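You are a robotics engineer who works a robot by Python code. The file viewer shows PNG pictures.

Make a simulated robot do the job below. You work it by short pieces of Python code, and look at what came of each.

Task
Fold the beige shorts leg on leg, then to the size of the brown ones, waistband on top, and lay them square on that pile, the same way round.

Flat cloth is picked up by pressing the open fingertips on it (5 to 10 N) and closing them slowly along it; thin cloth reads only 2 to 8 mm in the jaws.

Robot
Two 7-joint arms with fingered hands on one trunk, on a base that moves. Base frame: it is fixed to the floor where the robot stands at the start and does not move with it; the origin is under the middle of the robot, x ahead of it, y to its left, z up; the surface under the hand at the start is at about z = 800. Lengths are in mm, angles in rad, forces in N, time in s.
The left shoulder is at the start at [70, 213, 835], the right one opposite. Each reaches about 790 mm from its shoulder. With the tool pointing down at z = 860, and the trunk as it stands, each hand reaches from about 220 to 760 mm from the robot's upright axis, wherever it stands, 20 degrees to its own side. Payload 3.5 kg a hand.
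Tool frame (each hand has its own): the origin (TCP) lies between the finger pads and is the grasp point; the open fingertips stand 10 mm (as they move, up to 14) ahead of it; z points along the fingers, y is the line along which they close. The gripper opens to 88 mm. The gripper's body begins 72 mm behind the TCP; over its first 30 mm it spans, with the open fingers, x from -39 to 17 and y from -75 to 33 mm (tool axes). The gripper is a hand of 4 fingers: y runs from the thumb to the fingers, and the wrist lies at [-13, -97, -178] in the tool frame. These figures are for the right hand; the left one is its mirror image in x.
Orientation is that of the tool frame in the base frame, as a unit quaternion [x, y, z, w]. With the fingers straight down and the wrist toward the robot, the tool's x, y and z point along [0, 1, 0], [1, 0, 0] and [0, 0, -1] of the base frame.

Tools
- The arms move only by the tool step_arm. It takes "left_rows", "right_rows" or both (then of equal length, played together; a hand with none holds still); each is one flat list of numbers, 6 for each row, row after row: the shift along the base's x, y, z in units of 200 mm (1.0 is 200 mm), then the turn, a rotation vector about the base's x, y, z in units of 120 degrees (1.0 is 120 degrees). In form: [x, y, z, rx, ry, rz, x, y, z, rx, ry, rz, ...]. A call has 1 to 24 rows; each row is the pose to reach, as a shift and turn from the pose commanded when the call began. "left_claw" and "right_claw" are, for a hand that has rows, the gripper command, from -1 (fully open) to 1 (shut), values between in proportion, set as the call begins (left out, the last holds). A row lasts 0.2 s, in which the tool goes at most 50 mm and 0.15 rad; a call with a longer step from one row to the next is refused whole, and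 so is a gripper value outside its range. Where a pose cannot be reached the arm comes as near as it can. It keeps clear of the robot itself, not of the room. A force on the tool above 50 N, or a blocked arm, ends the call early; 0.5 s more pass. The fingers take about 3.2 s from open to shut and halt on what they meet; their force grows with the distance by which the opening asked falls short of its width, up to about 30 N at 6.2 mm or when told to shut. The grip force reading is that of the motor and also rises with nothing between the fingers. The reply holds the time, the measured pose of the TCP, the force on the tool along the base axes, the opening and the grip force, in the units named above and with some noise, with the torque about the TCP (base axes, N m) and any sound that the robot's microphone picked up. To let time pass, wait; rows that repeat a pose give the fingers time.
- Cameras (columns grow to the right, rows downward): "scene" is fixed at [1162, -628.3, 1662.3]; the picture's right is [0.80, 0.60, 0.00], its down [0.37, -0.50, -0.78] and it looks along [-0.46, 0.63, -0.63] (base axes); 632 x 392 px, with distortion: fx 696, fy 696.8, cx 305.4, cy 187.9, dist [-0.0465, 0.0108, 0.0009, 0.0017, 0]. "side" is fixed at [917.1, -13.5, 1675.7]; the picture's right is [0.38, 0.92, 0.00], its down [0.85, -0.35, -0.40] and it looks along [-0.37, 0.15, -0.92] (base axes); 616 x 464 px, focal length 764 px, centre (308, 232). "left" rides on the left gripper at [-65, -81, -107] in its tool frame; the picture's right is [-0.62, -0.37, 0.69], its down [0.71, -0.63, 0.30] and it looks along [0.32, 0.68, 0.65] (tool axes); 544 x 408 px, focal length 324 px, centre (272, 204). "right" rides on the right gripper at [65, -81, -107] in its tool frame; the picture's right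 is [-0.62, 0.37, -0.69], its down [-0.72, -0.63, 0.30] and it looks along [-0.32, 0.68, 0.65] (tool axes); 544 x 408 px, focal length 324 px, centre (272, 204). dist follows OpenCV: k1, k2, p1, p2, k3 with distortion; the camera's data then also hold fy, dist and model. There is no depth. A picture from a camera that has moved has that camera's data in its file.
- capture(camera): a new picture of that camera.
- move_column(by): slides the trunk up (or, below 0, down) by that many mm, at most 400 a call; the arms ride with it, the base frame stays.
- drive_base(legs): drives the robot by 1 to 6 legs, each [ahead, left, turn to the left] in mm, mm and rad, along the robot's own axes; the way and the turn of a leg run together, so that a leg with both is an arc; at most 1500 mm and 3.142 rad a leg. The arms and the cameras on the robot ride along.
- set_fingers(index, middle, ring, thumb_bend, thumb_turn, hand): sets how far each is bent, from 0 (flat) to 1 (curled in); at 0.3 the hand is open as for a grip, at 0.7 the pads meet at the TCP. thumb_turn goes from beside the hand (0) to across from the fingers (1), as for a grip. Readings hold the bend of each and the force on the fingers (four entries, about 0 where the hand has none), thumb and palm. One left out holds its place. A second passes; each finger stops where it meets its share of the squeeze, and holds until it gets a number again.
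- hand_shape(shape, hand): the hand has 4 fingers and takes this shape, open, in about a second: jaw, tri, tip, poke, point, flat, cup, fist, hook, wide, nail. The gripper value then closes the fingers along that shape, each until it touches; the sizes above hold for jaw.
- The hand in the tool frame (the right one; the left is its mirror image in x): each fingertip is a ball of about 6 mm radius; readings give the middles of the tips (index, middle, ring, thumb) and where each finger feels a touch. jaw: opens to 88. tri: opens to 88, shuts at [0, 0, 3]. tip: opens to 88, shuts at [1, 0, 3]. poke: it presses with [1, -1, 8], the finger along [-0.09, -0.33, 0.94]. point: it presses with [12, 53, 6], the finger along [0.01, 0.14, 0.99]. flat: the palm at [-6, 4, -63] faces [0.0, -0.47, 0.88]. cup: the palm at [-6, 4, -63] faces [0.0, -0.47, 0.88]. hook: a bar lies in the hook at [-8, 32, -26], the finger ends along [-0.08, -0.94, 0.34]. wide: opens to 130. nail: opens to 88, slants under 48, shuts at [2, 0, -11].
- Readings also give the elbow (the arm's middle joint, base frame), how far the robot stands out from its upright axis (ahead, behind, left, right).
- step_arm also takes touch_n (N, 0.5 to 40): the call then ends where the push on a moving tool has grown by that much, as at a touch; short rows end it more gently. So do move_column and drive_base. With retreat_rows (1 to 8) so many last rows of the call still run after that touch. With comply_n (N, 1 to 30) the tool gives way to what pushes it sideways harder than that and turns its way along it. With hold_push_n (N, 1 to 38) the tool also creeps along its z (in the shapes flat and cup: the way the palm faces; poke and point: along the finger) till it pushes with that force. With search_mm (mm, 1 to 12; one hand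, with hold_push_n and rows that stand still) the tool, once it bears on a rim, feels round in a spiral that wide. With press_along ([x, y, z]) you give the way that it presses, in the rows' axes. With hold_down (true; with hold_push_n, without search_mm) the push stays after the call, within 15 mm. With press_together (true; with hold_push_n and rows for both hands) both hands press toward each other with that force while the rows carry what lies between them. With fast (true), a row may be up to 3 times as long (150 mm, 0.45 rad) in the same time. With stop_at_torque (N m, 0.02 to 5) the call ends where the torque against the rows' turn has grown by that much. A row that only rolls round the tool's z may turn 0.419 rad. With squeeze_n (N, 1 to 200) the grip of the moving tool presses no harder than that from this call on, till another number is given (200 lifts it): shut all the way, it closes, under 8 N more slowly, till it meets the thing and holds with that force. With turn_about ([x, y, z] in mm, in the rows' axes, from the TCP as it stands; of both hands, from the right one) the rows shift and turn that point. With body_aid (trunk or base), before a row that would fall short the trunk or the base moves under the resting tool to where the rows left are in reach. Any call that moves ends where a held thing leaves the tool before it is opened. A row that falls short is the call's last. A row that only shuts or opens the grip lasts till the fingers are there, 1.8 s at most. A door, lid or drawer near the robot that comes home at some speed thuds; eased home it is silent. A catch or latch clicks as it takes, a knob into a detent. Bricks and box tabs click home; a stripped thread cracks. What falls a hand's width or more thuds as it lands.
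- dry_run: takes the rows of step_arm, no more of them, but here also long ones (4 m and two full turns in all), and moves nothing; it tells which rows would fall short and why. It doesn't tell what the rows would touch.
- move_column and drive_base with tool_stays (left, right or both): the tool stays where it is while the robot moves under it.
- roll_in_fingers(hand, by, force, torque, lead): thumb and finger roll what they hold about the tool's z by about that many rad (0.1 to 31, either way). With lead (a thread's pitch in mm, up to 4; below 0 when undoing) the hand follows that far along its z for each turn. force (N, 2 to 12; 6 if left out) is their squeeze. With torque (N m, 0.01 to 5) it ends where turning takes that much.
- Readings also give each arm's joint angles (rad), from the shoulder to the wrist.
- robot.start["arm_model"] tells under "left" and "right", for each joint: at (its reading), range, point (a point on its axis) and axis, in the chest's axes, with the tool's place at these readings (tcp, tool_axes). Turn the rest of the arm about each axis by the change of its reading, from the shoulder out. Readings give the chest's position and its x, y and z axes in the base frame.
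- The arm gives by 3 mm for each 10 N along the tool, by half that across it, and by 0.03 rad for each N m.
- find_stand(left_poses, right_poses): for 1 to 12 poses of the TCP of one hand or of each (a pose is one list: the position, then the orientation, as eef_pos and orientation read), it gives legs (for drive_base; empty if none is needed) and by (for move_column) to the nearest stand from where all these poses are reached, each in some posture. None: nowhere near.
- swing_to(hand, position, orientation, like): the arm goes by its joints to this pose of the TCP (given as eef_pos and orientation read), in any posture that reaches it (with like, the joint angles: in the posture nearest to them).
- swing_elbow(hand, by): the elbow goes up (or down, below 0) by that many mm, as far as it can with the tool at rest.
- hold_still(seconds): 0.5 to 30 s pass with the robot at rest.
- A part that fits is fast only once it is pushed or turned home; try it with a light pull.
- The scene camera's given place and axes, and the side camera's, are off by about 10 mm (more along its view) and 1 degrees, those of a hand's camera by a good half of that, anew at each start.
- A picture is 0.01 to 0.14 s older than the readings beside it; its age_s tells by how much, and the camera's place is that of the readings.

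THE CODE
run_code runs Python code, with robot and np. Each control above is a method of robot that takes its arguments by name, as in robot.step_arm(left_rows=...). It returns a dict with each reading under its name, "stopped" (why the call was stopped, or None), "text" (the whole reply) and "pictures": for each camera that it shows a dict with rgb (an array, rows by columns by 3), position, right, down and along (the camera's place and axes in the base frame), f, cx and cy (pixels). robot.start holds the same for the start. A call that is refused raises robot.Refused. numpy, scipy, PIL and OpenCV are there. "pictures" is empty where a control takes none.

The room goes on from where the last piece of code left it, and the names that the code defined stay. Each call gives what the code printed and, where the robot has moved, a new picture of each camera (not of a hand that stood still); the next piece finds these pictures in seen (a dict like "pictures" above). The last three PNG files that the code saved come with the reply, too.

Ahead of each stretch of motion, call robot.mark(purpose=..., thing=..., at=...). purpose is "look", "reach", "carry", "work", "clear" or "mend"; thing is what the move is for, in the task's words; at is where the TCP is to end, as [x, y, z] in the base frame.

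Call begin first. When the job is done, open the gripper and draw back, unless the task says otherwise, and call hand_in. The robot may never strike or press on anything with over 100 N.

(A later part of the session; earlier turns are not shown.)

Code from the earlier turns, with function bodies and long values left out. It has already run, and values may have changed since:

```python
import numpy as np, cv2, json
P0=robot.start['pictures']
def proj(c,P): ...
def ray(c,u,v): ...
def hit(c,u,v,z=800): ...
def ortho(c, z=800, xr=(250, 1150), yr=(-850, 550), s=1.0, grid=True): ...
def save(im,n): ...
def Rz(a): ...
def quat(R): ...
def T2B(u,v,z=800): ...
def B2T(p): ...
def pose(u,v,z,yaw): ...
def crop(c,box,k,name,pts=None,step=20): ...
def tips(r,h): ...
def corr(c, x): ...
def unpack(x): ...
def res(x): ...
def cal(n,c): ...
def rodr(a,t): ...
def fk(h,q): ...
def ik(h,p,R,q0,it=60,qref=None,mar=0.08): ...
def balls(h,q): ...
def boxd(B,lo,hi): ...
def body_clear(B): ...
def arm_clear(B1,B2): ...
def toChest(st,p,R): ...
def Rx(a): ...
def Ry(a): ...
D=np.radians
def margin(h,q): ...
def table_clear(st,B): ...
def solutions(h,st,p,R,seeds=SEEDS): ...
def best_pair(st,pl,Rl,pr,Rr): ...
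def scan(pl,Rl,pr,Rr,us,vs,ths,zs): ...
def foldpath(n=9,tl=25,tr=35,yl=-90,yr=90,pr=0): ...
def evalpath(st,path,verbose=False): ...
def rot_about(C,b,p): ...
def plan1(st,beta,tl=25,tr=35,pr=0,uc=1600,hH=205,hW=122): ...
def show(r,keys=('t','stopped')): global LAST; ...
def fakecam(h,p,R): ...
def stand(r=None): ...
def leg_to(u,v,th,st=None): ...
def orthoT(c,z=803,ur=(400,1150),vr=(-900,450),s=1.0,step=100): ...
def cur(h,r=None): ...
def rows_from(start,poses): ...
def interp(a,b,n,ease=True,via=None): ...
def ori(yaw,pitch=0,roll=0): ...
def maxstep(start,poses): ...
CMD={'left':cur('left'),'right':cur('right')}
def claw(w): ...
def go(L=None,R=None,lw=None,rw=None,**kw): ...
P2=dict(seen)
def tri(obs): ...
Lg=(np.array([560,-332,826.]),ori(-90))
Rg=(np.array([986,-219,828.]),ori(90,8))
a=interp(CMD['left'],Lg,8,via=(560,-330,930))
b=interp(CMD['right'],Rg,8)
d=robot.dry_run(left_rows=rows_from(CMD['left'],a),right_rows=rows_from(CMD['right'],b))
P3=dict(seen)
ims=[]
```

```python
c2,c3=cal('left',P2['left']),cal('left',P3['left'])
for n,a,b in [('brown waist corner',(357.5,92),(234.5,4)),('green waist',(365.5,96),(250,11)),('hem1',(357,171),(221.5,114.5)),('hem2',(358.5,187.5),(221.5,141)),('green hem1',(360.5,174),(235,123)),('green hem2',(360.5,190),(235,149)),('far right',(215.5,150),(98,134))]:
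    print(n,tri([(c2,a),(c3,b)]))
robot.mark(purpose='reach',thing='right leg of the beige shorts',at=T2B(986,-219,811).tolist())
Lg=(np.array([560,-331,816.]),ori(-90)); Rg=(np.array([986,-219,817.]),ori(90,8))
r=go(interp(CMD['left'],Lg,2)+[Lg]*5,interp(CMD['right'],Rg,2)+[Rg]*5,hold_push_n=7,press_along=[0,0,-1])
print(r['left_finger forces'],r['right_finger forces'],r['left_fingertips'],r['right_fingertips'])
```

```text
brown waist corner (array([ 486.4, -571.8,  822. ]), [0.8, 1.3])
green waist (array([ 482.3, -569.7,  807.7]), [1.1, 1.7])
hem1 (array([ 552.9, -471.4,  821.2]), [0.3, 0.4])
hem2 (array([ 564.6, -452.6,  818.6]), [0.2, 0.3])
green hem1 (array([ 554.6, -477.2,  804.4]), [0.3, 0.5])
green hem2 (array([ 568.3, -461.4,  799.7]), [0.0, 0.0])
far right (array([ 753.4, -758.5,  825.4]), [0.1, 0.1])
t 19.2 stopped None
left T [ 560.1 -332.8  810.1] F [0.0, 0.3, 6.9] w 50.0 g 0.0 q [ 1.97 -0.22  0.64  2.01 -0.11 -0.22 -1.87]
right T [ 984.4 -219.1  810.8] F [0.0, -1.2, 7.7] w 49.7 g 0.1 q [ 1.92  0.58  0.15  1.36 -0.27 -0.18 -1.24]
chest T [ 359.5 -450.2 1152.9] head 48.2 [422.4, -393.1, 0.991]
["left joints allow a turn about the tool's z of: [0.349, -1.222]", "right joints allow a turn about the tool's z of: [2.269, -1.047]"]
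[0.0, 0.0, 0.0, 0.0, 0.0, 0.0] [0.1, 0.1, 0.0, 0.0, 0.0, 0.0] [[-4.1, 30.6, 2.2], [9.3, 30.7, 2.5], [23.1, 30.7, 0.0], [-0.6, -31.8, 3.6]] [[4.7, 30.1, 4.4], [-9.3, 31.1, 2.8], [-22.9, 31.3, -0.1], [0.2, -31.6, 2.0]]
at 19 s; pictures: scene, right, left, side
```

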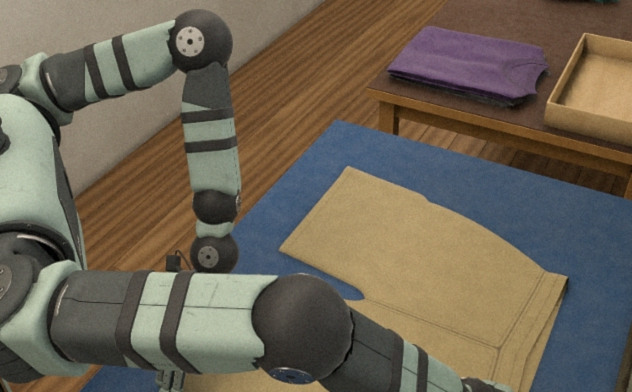

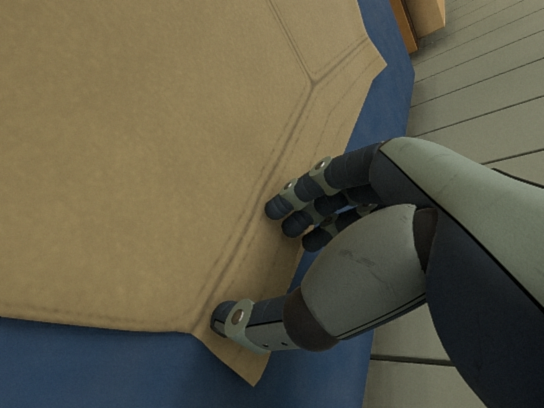

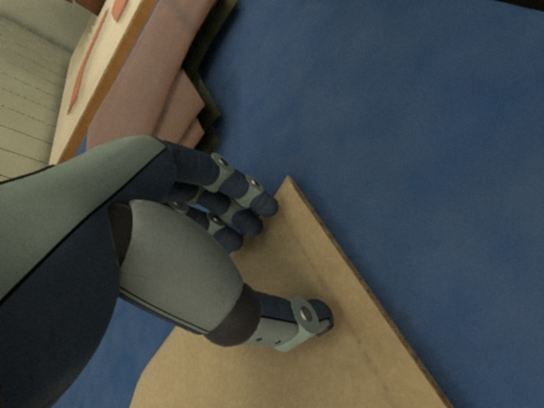

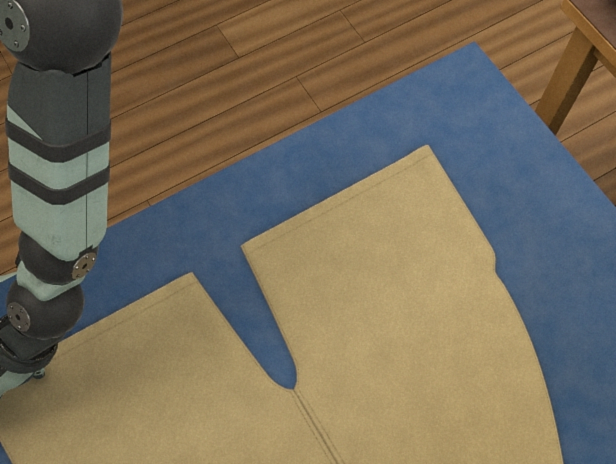

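```python
r=go([CMD['left']]*4,[CMD['right']]*4,lw=0,rw=0,hold_push_n=7,press_along=[0,0,-1])
print(r['left_finger forces'],r['right_finger forces'],r['left_fingertips'],r['right_fingertips'])
```

```text
t 22.8 stopped None
left T [ 559.8 -332.4  810.4] F [0.0, 0.6, 6.2] w 0.0 g 29.5 q [ 1.97 -0.22  0.64  2.01 -0.11 -0.22 -1.87]
right T [ 984.1 -219.   811.8] F [-0.3, -0.4, 7.0] w 0.0 g 29.9 q [ 1.92  0.57  0.14  1.37 -0.26 -0.18 -1.24]
chest T [ 359.6 -449.9 1152.8] head 48.2 [422.4, -393.1, 0.991]
["left joints allow a turn about the tool's z of: [0.349, -1.222]", "right joints allow a turn about the tool's z of: [2.269, -1.047]"]
[0.0, 0.1, 0.1, 0.0, 0.0, 0.0] [0.0, 0.0, 0.1, 0.0, 0.1, 0.0] [[-5.1, -1.1, 2.0], [10.2, 0.3, 3.3], [22.5, -0.9, -0.5], [3.2, -12.6, 0.8]] [[4.9, 6.6, 3.0], [-10.2, 0.0, 3.8], [-22.8, -1.8, 0.7], [3.0, -9.0, 1.6]]
at 23 s; pictures: scene, right, left, side
```

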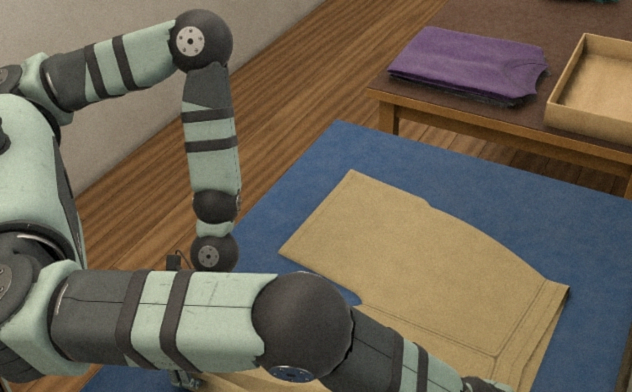

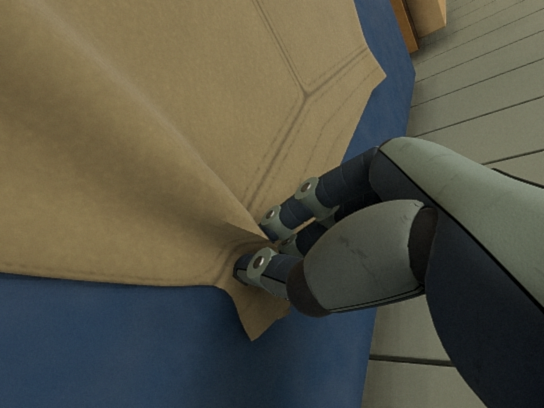

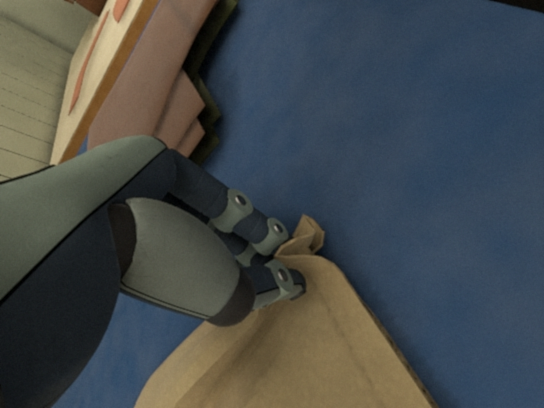

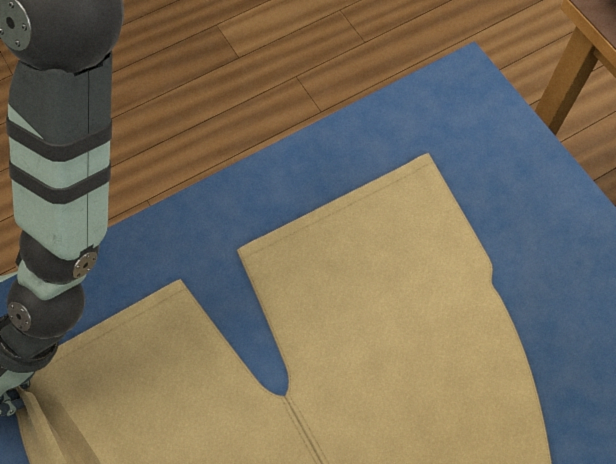

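```python
P4=dict(seen)
def both(P,z=803,ur=(450,1100),vr=(-420,350),s=1.2,name='a.png'):
    a=orthoT(cal('side',P['side']),z,ur,vr,s); b=orthoT(cal('scene',P['scene']),z,ur,vr,s); save(np.hstack([a,b]),name)
both(P4)
a=crop(P4['left'],(200,170,380,350),4,None); b=crop(P4['right'],(160,180,340,360),4,None); save(np.hstack([a,b]),'b.png')
```

```text
at 23 s; pictures: a.png, b.png
```

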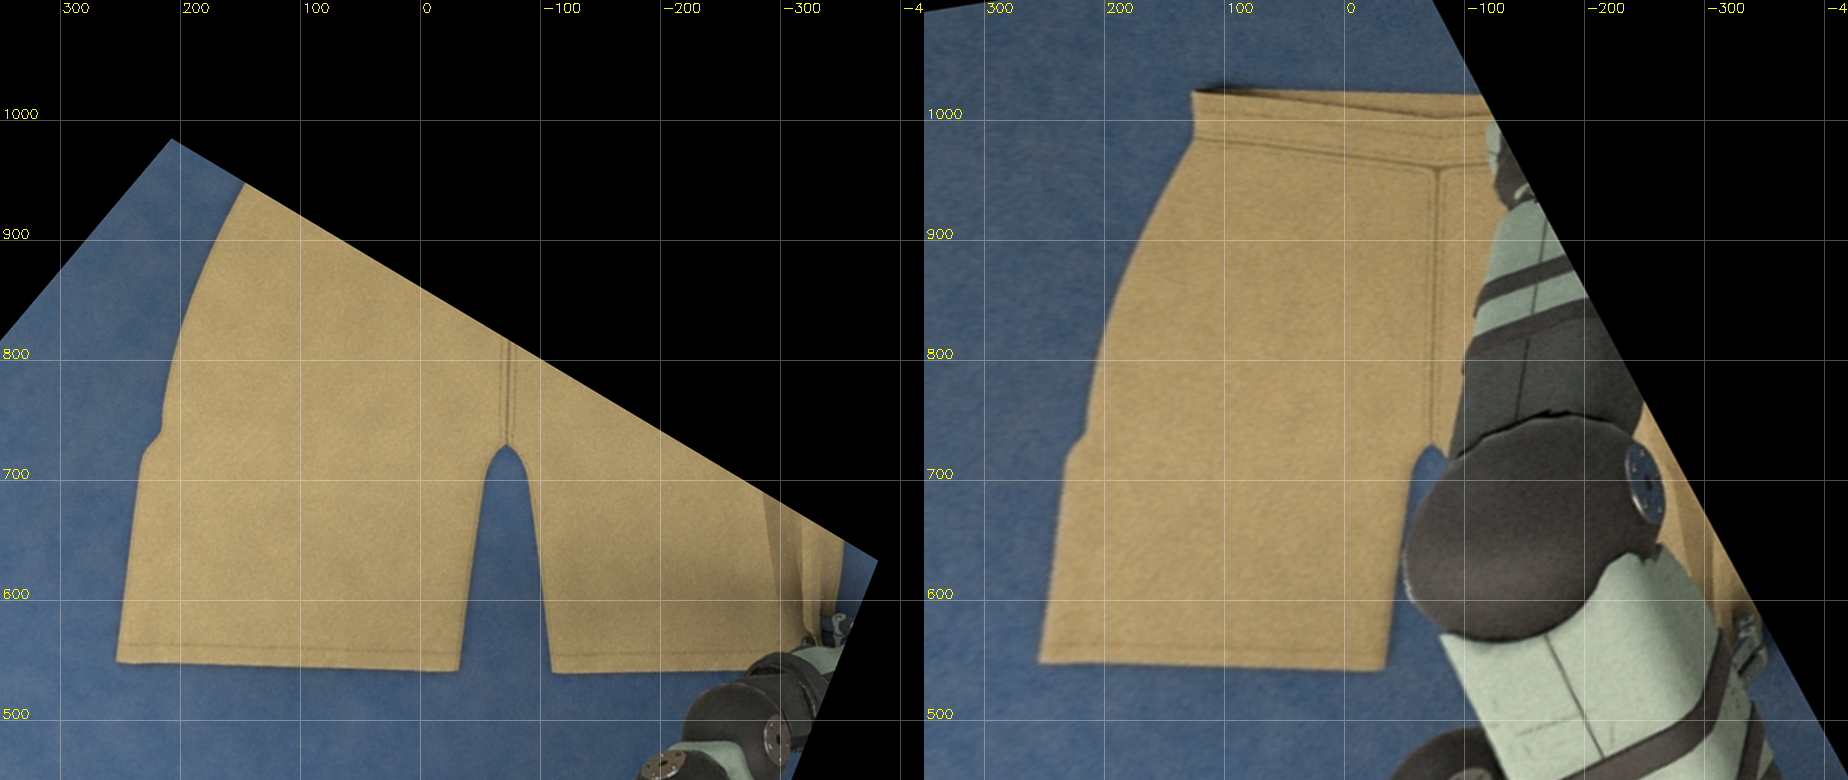

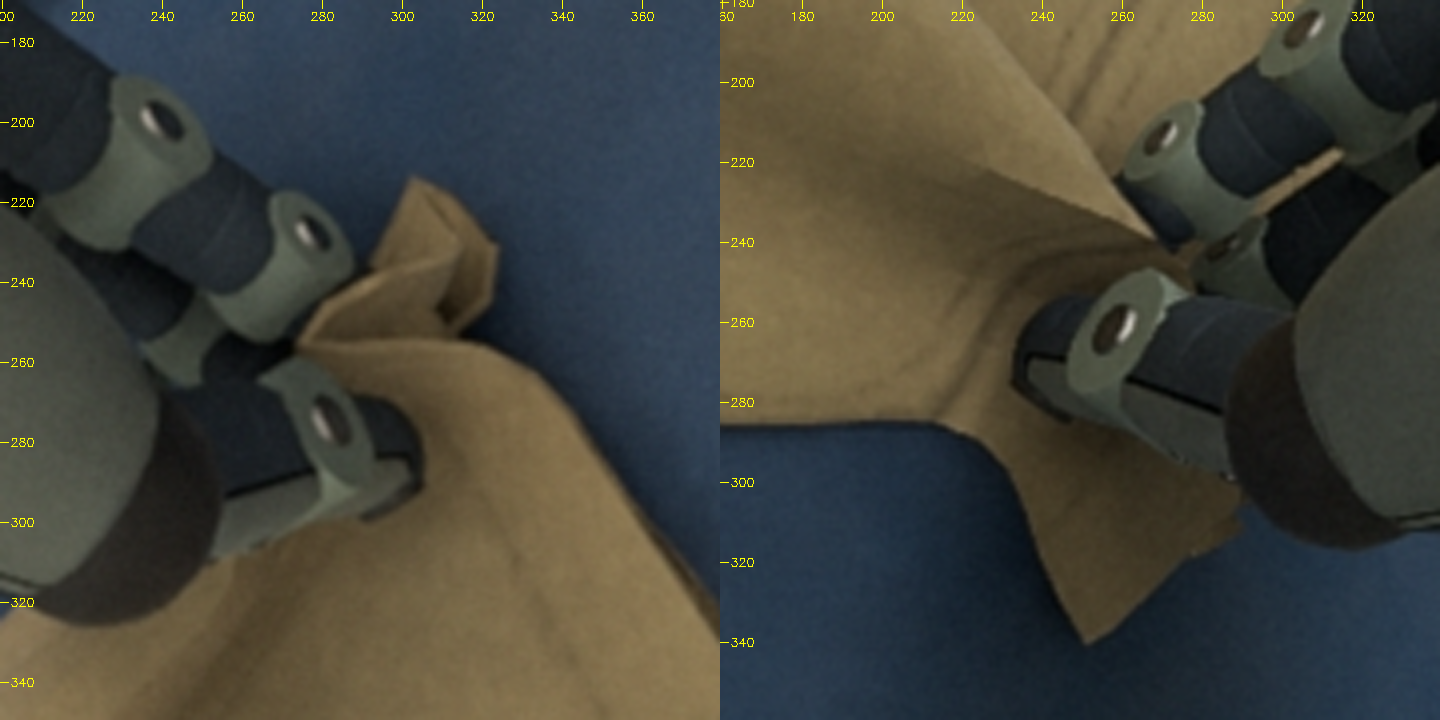

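```python
AX0=np.array([729,-72,803.]); AANG=D(-1.5)
def axpt(a,b,z): return AX0+Rz(AANG)@np.array([a,b,0])+[0,0,z-803]
def toax(p): return Rz(-AANG)@(np.array(p)-AX0)
H0,W0=CMD['left'][0].copy(),CMD['right'][0].copy()
aH,rH=toax(H0)[0],-toax(H0)[1]; aW,rW=toax(W0)[0],-toax(W0)[1]; print(aH,rH,aW,rW)
def arcpose(ph,dyaw,rl,rr,slack=0,z0=811,rHe=None,rWe=None):
    k=1-0.05*np.sin(ph); s=ph/np.pi
    r1=rH+((rHe or rH-14)-rH)*s; r2=rW+((rWe or rW-6)-rW)*s
    H=axpt(aH+slack,-r1*k*np.cos(ph),z0+r1*k*np.sin(ph)+8*s); W=axpt(aW-slack,-r2*k*np.cos(ph),z0+r2*k*np.sin(ph)+8*s)
    return (H,ori(-90+dyaw,0,rl)),(W,ori(90+dyaw,8,rr))
ph1=D(50); ph2=D(130)
def phaseA(n=9):
    return [arcpose(ph1*s,9*s,0,0,3*s) for s in [0.6*(i/n)+0.4*(0.5-0.5*np.cos(np.pi*i/n)) for i in range(1,n+1)]]
A=phaseA(); (Ha,_),(Wa,_)=A[-1]; (Hb,_),(Wb,_)=arcpose(ph2,0,0,0,3)
ang=lambda d:np.arctan2(d[1],d[0])
beta=ang(Wb-Hb)-ang(Wa-Ha); print('beta',np.degrees(beta),Ha,Wa,Hb,Wb)
st=stand(); ma=(Ha+Wa)/2; mb=(Hb+Wb)/2
pb=Rz(beta)@(np.array([st[0],st[1],0])-ma*[1,1,0])+mb*[1,1,0]; st2=(pb[0],pb[1],st[2]+beta,st[3]); print(st2,np.degrees(st2[2]))
def follow(st,path,ql,qr):
    for (pl_,Rl_),(pr_,Rr_) in path:
        ql,e1,_=ik('left',*toChest(st,pl_,Rl_),ql,it=9); qr,e2,_=ik('right',*toChest(st,pr_,Rr_),qr,it=9)
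        BL,BR=balls('left',ql),balls('right',qr)
        print(round(e1),round(e2),np.round([body_clear(BL),body_clear(BR),table_clear(st,BL),table_clear(st,BR),arm_clear(BL,BR)]),ql.round(2),qr.round(2))
    return ql,qr
ql,qr=follow(st,A,np.array(LAST['left_joint angles']),np.array(LAST['right_joint angles']))
y2=9+np.degrees(beta)
Bp=[arcpose(ph2+(np.pi-ph2)*s,y2+(-3-y2)*s,28*s,35*s,3*(1-s)) for s in np.linspace(0,1,6)]
print(); follow(st2,Bp,ql,qr)
d=robot.dry_run(left_rows=rows_from(CMD['left'],[a[0] for a in A]),right_rows=rows_from(CMD['right'],[a[1] for a in A])); print(d['text'].split('\n')[0])
```

```text
-162.30796845362542 264.73686142658755 258.9038242042236 140.24169796245423
beta -20.340456320608354 [ 565.52564925 -229.0222651  1005.38976839] [ 982.57374771 -164.33199575  915.31089658] [ 573.8669092    89.51760103 1004.36139269] [987.0153657    5.28655184 916.90191016]
(np.float64(301.8994443106964), np.float64(-45.24462128148924), np.float64(0.4866163480486461), np.float64(1152.8)) 27.881062985256555
0 0 [ 90. 187. 101.  83. 236.] [ 2.03 -0.21  0.65  2.03 -0.13 -0.25 -1.83] [ 1.93  0.57  0.14  1.35 -0.26 -0.22 -1.24]
0 0 [ 84. 186. 124.  95. 228.] [ 2.12 -0.2   0.66  2.07 -0.17 -0.28 -1.78] [ 1.97  0.56  0.13  1.36 -0.25 -0.24 -1.24]
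0 0 [ 78. 184. 151. 110. 221.] [ 2.22 -0.17  0.65  2.11 -0.23 -0.32 -1.73] [ 2.    0.56  0.13  1.37 -0.24 -0.27 -1.24]
0 0 [ 76. 182. 179. 125. 217.] [ 2.32 -0.14  0.63  2.13 -0.29 -0.37 -1.68] [ 2.03  0.54  0.13  1.36 -0.23 -0.31 -1.24]
0 0 [ 77. 179. 206. 140. 212.] [ 2.41 -0.1   0.6   2.15 -0.35 -0.44 -1.64] [ 2.06  0.53  0.13  1.35 -0.22 -0.35 -1.23]
0 0 [ 81. 176. 231. 153. 210.] [ 2.49 -0.06  0.57  2.14 -0.39 -0.52 -1.61] [ 2.07  0.51  0.14  1.32 -0.22 -0.39 -1.22]
0 0 [ 86. 174. 251. 164. 212.] [ 2.53 -0.01  0.54  2.13 -0.42 -0.59 -1.59] [ 2.07  0.49  0.15  1.29 -0.21 -0.43 -1.21]
0 0 [ 90. 171. 266. 173. 217.] [ 2.57  0.03  0.51  2.11 -0.43 -0.65 -1.57] [ 2.07  0.47  0.16  1.26 -0.21 -0.46 -1.2 ]
0 0 [ 94. 170. 277. 179. 223.] [ 2.58  0.06  0.49  2.09 -0.44 -0.7  -1.57] [ 2.07  0.46  0.17  1.23 -0.21 -0.49 -1.19]

0 0 [ 94. 174. 276. 177. 226.] [ 2.58  0.05  0.48  2.09 -0.44 -0.7  -1.57] [ 2.07  0.5   0.18  1.25 -0.24 -0.47 -1.21]
0 0 [102. 162. 237. 170. 259.] [ 2.48  0.08  0.31  2.08 -0.56 -0.68 -1.69] [ 2.01  0.37  0.18  1.16 -0.17 -0.52 -1.18]
0 0 [113. 152. 192. 160. 285.] [ 2.34  0.12  0.18  2.02 -0.66 -0.68 -1.79] [ 1.94  0.26  0.17  1.03 -0.1  -0.59 -1.17]
0 0 [130. 145. 143. 146. 293.] [ 2.16  0.18  0.11  1.93 -0.73 -0.7  -1.86] [ 1.84  0.15  0.14  0.87 -0.03 -0.7  -1.16]
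0 0 [151. 137.  90. 130. 297.] [ 1.97  0.25  0.1   1.79 -0.8  -0.74 -1.89] [ 1.69  0.06  0.09  0.62  0.03 -0.85 -1.17]
0 5 [164. 126.  35. 109. 280.] [ 1.75  0.32  0.16  1.62 -0.85 -0.8  -1.89] [ 1.44 -0.02 -0.03  0.2   0.   -1.09 -1.1 ]
every row is in reach
at 23 s; pictures: scene, side
```

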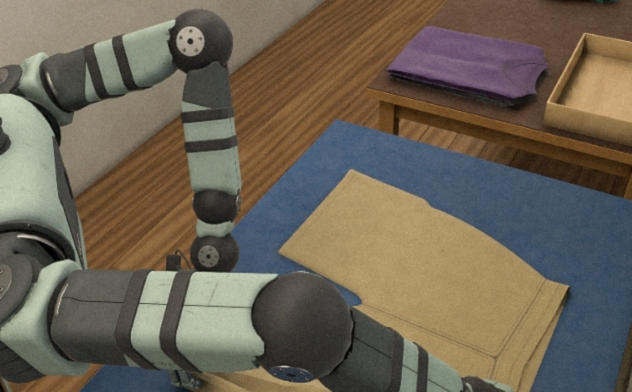

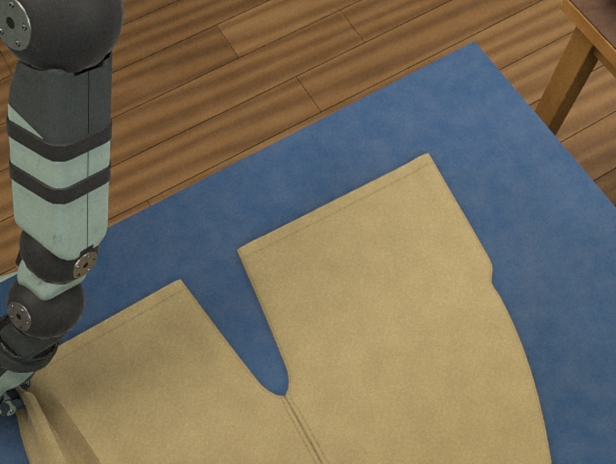

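```python
robot.mark(purpose='work',thing='fold the beige shorts leg on leg',at=T2B(*Bp[-1][1][0]).tolist())
r=go([a[0] for a in A],[a[1] for a in A])
```

```text
t 25.8 stopped None
left T [ 564.5 -228.8 1002.5] F [0.8, -0.5, -0.7] w 0.0 g 30.0 q [ 2.49  0.22  0.69  2.12 -0.12 -0.71 -1.66]
right T [ 982.9 -165.5  911. ] F [-0.2, 0.0, -0.5] w 0.0 g 29.9 q [ 2.09  0.46  0.16  1.26 -0.22 -0.47 -1.19]
chest T [ 360.6 -448.5 1152.9] head 48.2 [422.4, -393.1, 0.991]
["left joints allow a turn about the tool's z of: [1.222, -1.047]", "right joints allow a turn about the tool's z of: [2.269, -0.873]"]
at 26 s; pictures: scene, right, left, side
```

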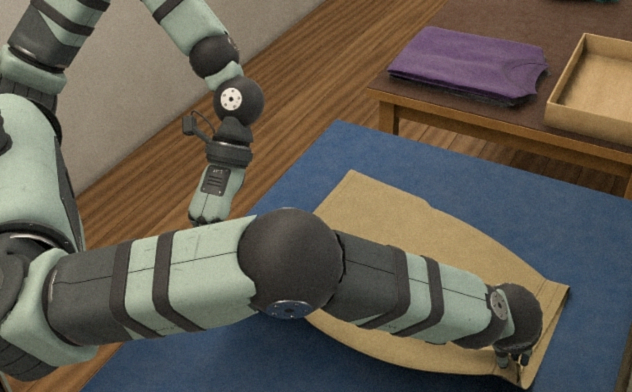

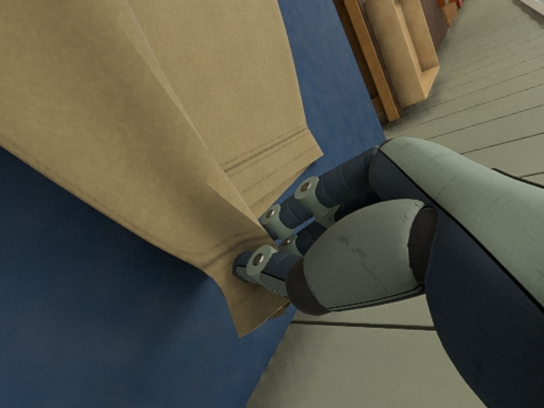

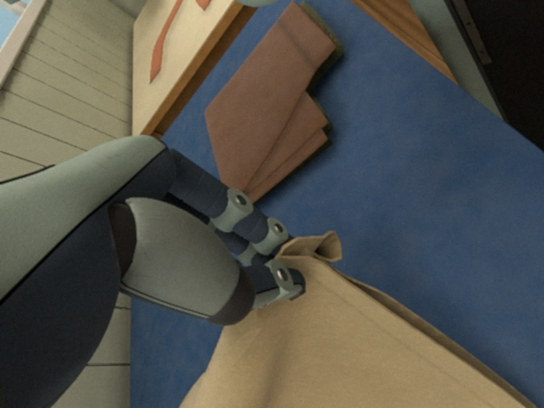

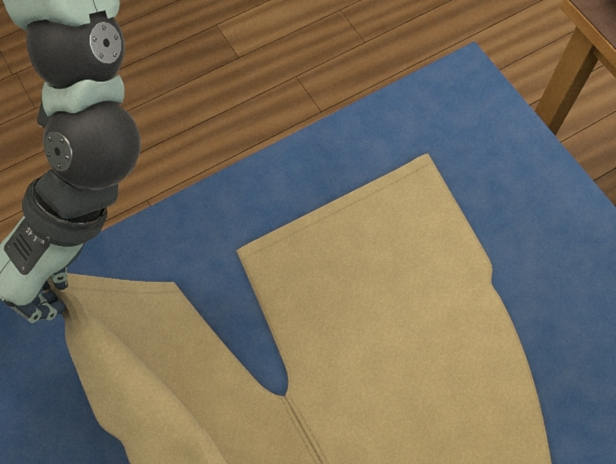

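```python
P5=dict(seen)
lg=leg_to(st2[0]+2,st2[1],st2[2]); print(lg)
r=robot.drive_base(legs=[lg]); show(r)
CMD={'left':cur('left'),'right':cur('right')}
print(stand())
```

```text
[206.60289758234072, 353.109376711866, -0.3550079341527071]
t 28.7 stopped None
left T [ 567.5   89.5 1003.3] F [0.3, -0.4, -0.8] w 0.0 g 30.1 q [ 2.49  0.22  0.69  2.12 -0.12 -0.71 -1.66]
right T [982.4   3.2 911.7] F [-0.3, 0.0, -0.4] w 0.0 g 30.0 q [ 2.09  0.46  0.15  1.27 -0.22 -0.47 -1.19]
chest T [ 301.   -46.6 1152.9] head 28.0 [298.8, 0.4, 0.639]
(np.float64(299.01773692223253), np.float64(-46.60517201145847), np.float64(0.48792795902902786), np.float64(1152.9))
at 29 s; pictures: scene, right, left, side
```

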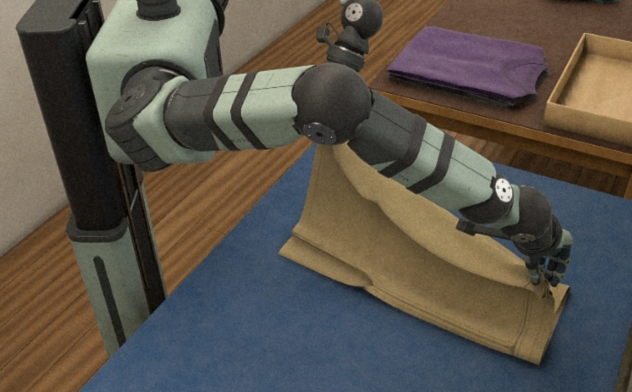

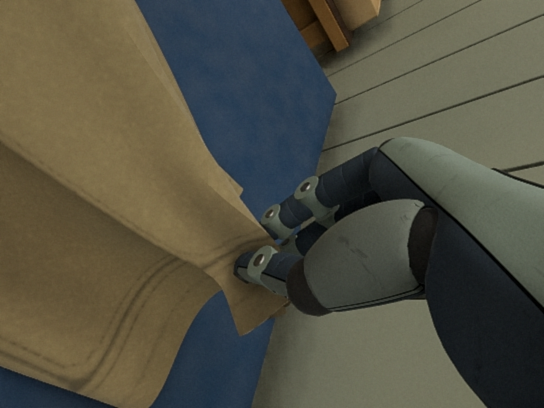

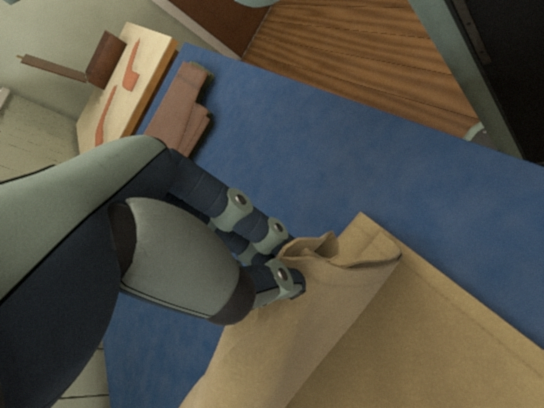

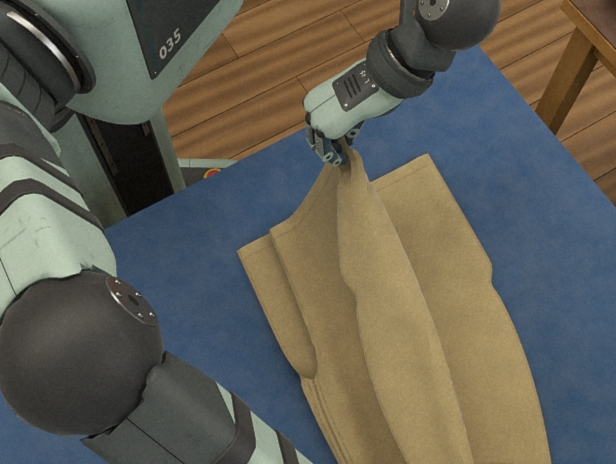

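```python
P6=dict(seen)
both(P6,vr=(-200,350),s=1.4)
crop(P6['scene'],(260,110,600,380),4,'b.png')
crop(P6['side'],(220,110,560,464),3,'c.png')
```

```text
at 29 s; pictures: a.png, b.png, c.png
```

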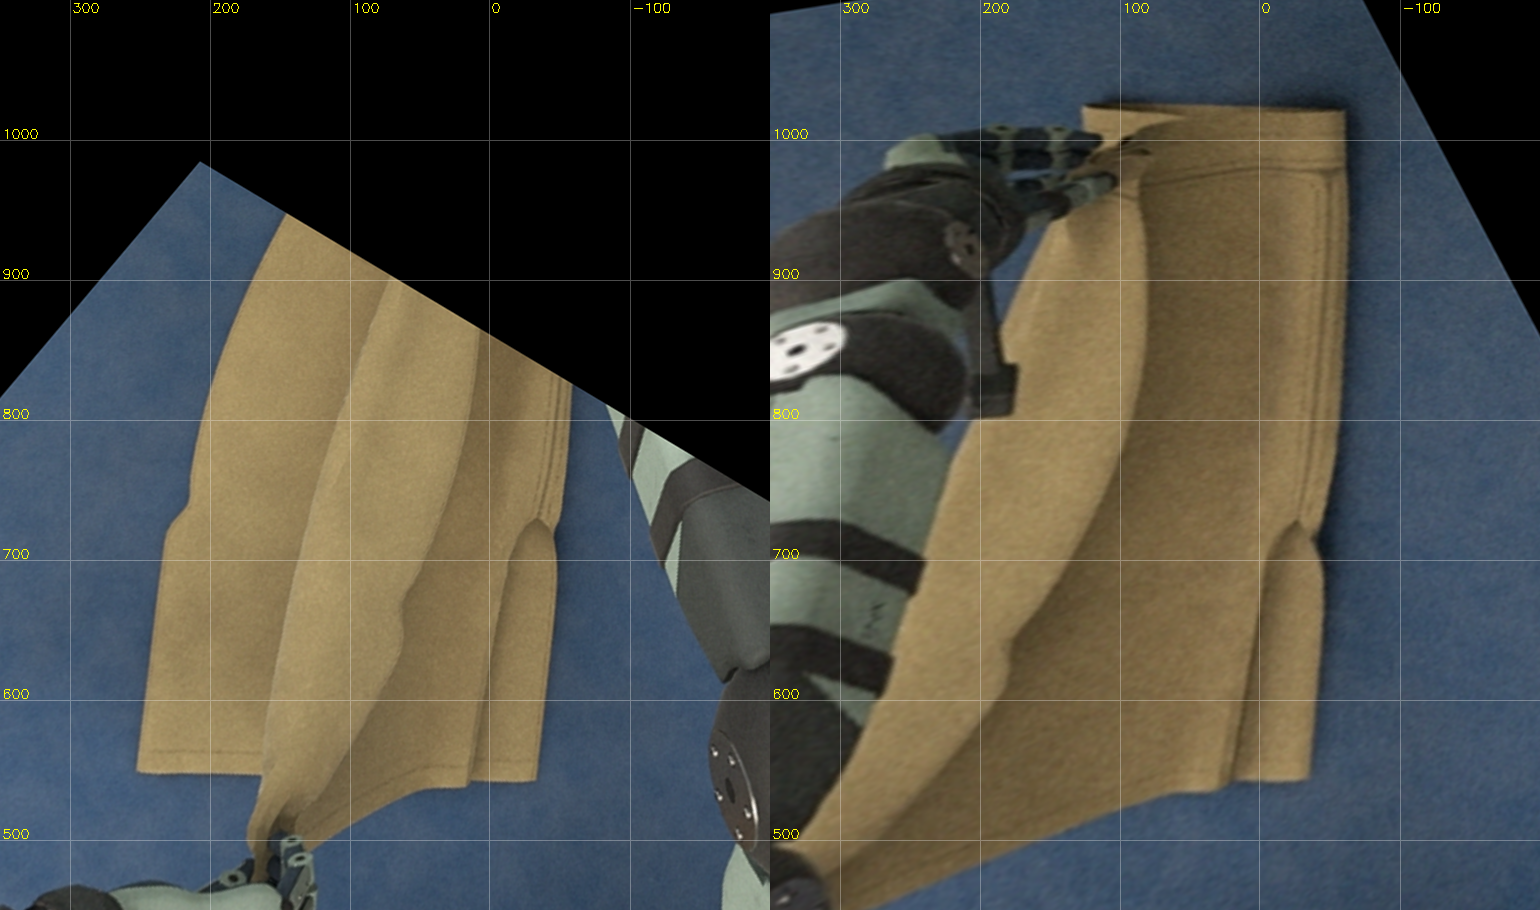

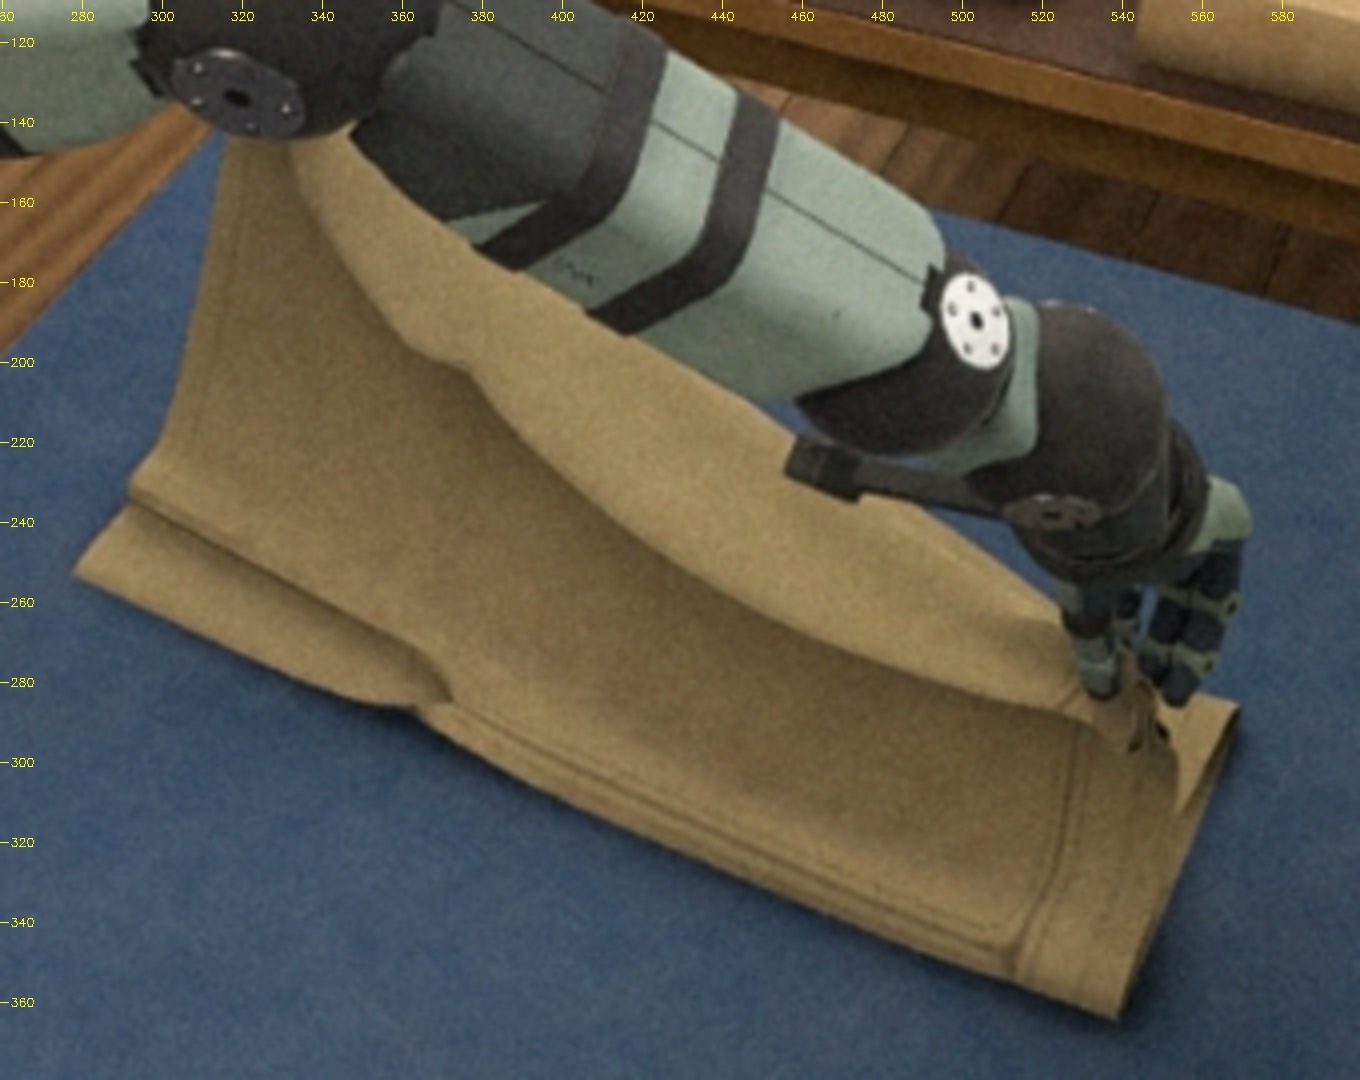

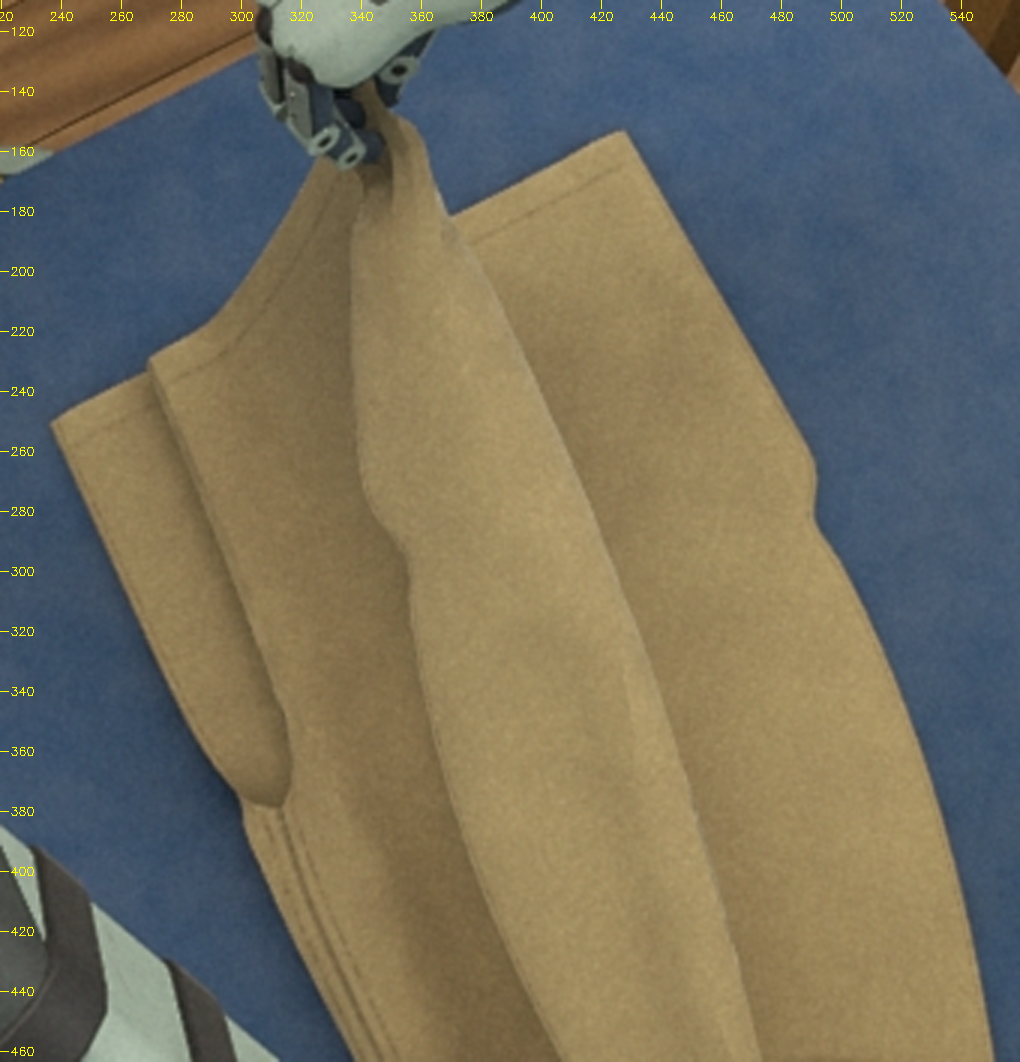

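```python
La=(np.array([566,-12,1036.]),ori(-92)); Ra=(np.array([984,-46,932.]),ori(88,8))
a=interp(CMD['left'],La,6,via=(566,50,1030)); b=interp(CMD['right'],Ra,6,via=(983,-18,928))
d=robot.dry_run(left_rows=rows_from(CMD['left'],a),right_rows=rows_from(CMD['right'],b)); print(d['text'].split('\n')[0])
robot.mark(purpose='mend',thing='fold of the beige shorts, rolled past the seam',at=T2B(*La[0]).tolist())
r=go(a,b)
P7=dict(seen)
```

```text
every row is in reach
t 31.1 stopped None
left T [ 566.1  -10.5 1035.2] F [0.8, -0.6, -0.5] w 0.0 g 30.0 q [ 2.54  0.09  0.95  2.12 -0.11 -0.51 -1.24]
right T [983.9 -44.1 931.8] F [-0.5, 0.0, 0.1] w 0.0 g 30.6 q [ 2.14  0.57  0.08  1.24 -0.35 -0.65 -1.34]
chest T [ 300.8  -45.1 1152.8] head 28.0 [298.7, 0.5, 0.639]
["left joints allow a turn about the tool's z of: [1.047, -0.873]", "right joints allow a turn about the tool's z of: [2.793, -0.873]"]
at 31 s; pictures: scene, right, left, side
```

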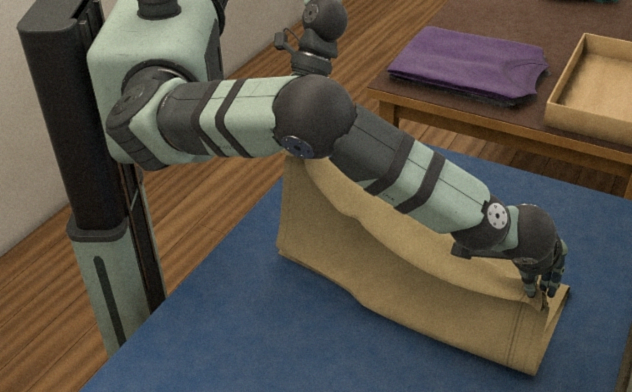

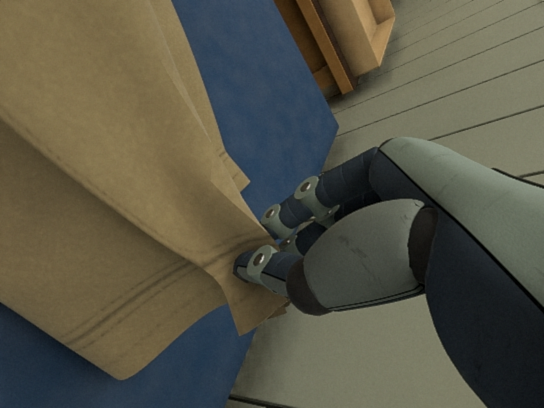

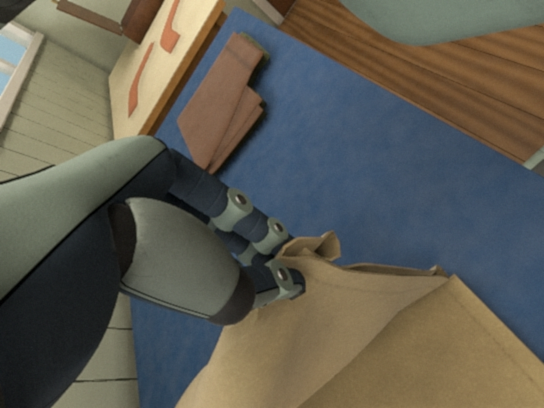

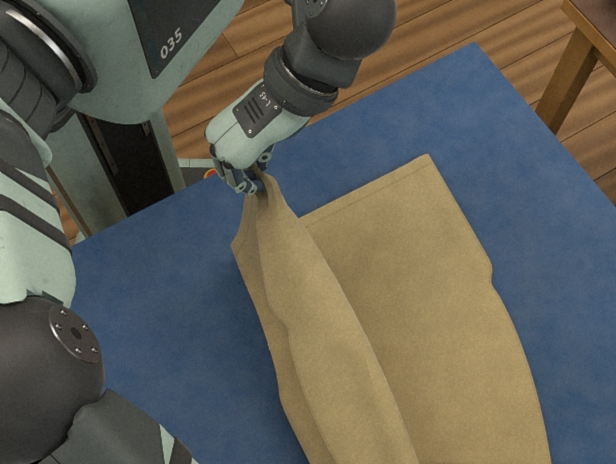

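```python
Lb=(np.array([570,135,882.]),ori(-93,0,20)); Rb=(np.array([987,30,858.]),ori(87,10,20))
a=interp(CMD['left'],Lb,9); b=interp(CMD['right'],Rb,9)
d=robot.dry_run(left_rows=rows_from(CMD['left'],a+[(np.array([572,184,820.]),ori(-93,0,25))]),right_rows=rows_from(CMD['right'],b+[(np.array([988,56,821.]),ori(87,10,25))])); print(d['text'].split('\n')[0:2])
robot.mark(purpose='work',thing='fold the beige shorts leg on leg',at=T2B(572,184,820).tolist())
r=go(a,b)
```

```text
['every row is in reach', 'left fingertips at the last pose, as now bent (base frame): [[534.0, 269.0, 817.0], [548.0, 268.0, 817.0], [563.0, 270.0, 820.0], [541.0, 279.0, 813.0]]']
t 35.9 stopped None
left T [570.6 137.  881.9] F [0.5, -0.8, -0.3] w 0.0 g 30.6 q [ 2.03  0.4   0.42  1.98 -0.34 -0.64 -1.99]
right T [986.7  31.5 857.5] F [-0.6, 0.0, -0.3] w 0.0 g 29.9 q [ 1.88  0.18  0.08  0.98 -0.12 -0.63 -1.21]
chest T [ 300.7  -43.8 1152.9] head 28.0 [298.7, 0.5, 0.639]
["left joints allow a turn about the tool's z of: [1.396, -1.745]", "right joints allow a turn about the tool's z of: [1.92, -0.349]"]
at 36 s; pictures: scene, right, left, side
```

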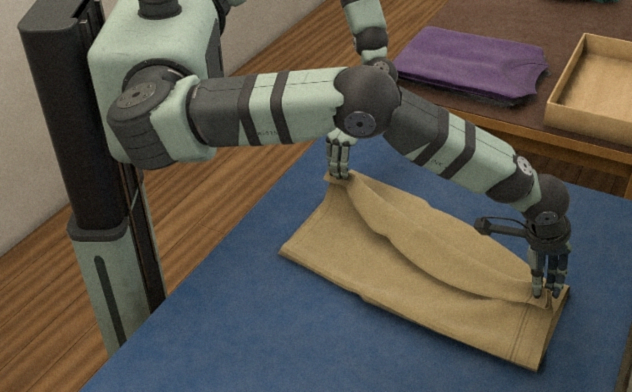

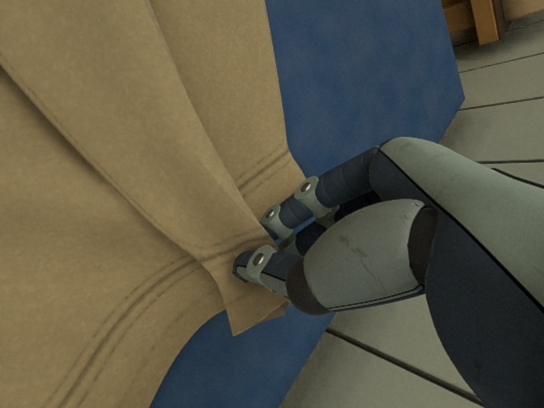

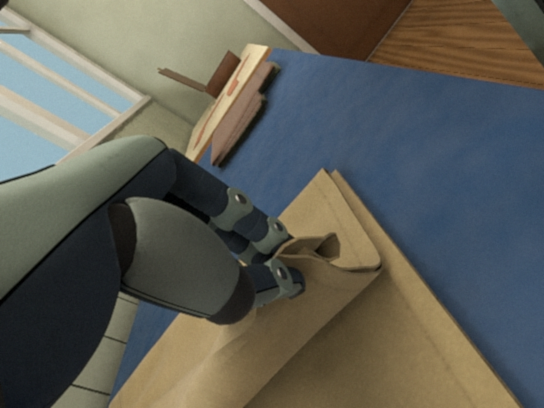

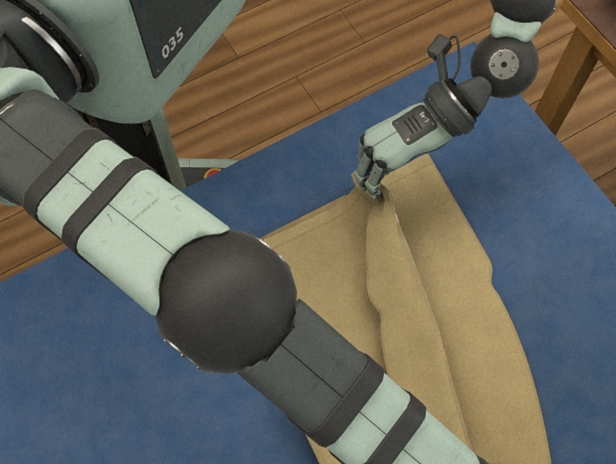

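```python
P8=dict(seen)
both(P8,z=806,vr=(-200,350),s=1.4)
```

```text
at 36 s; pictures: a.png
```

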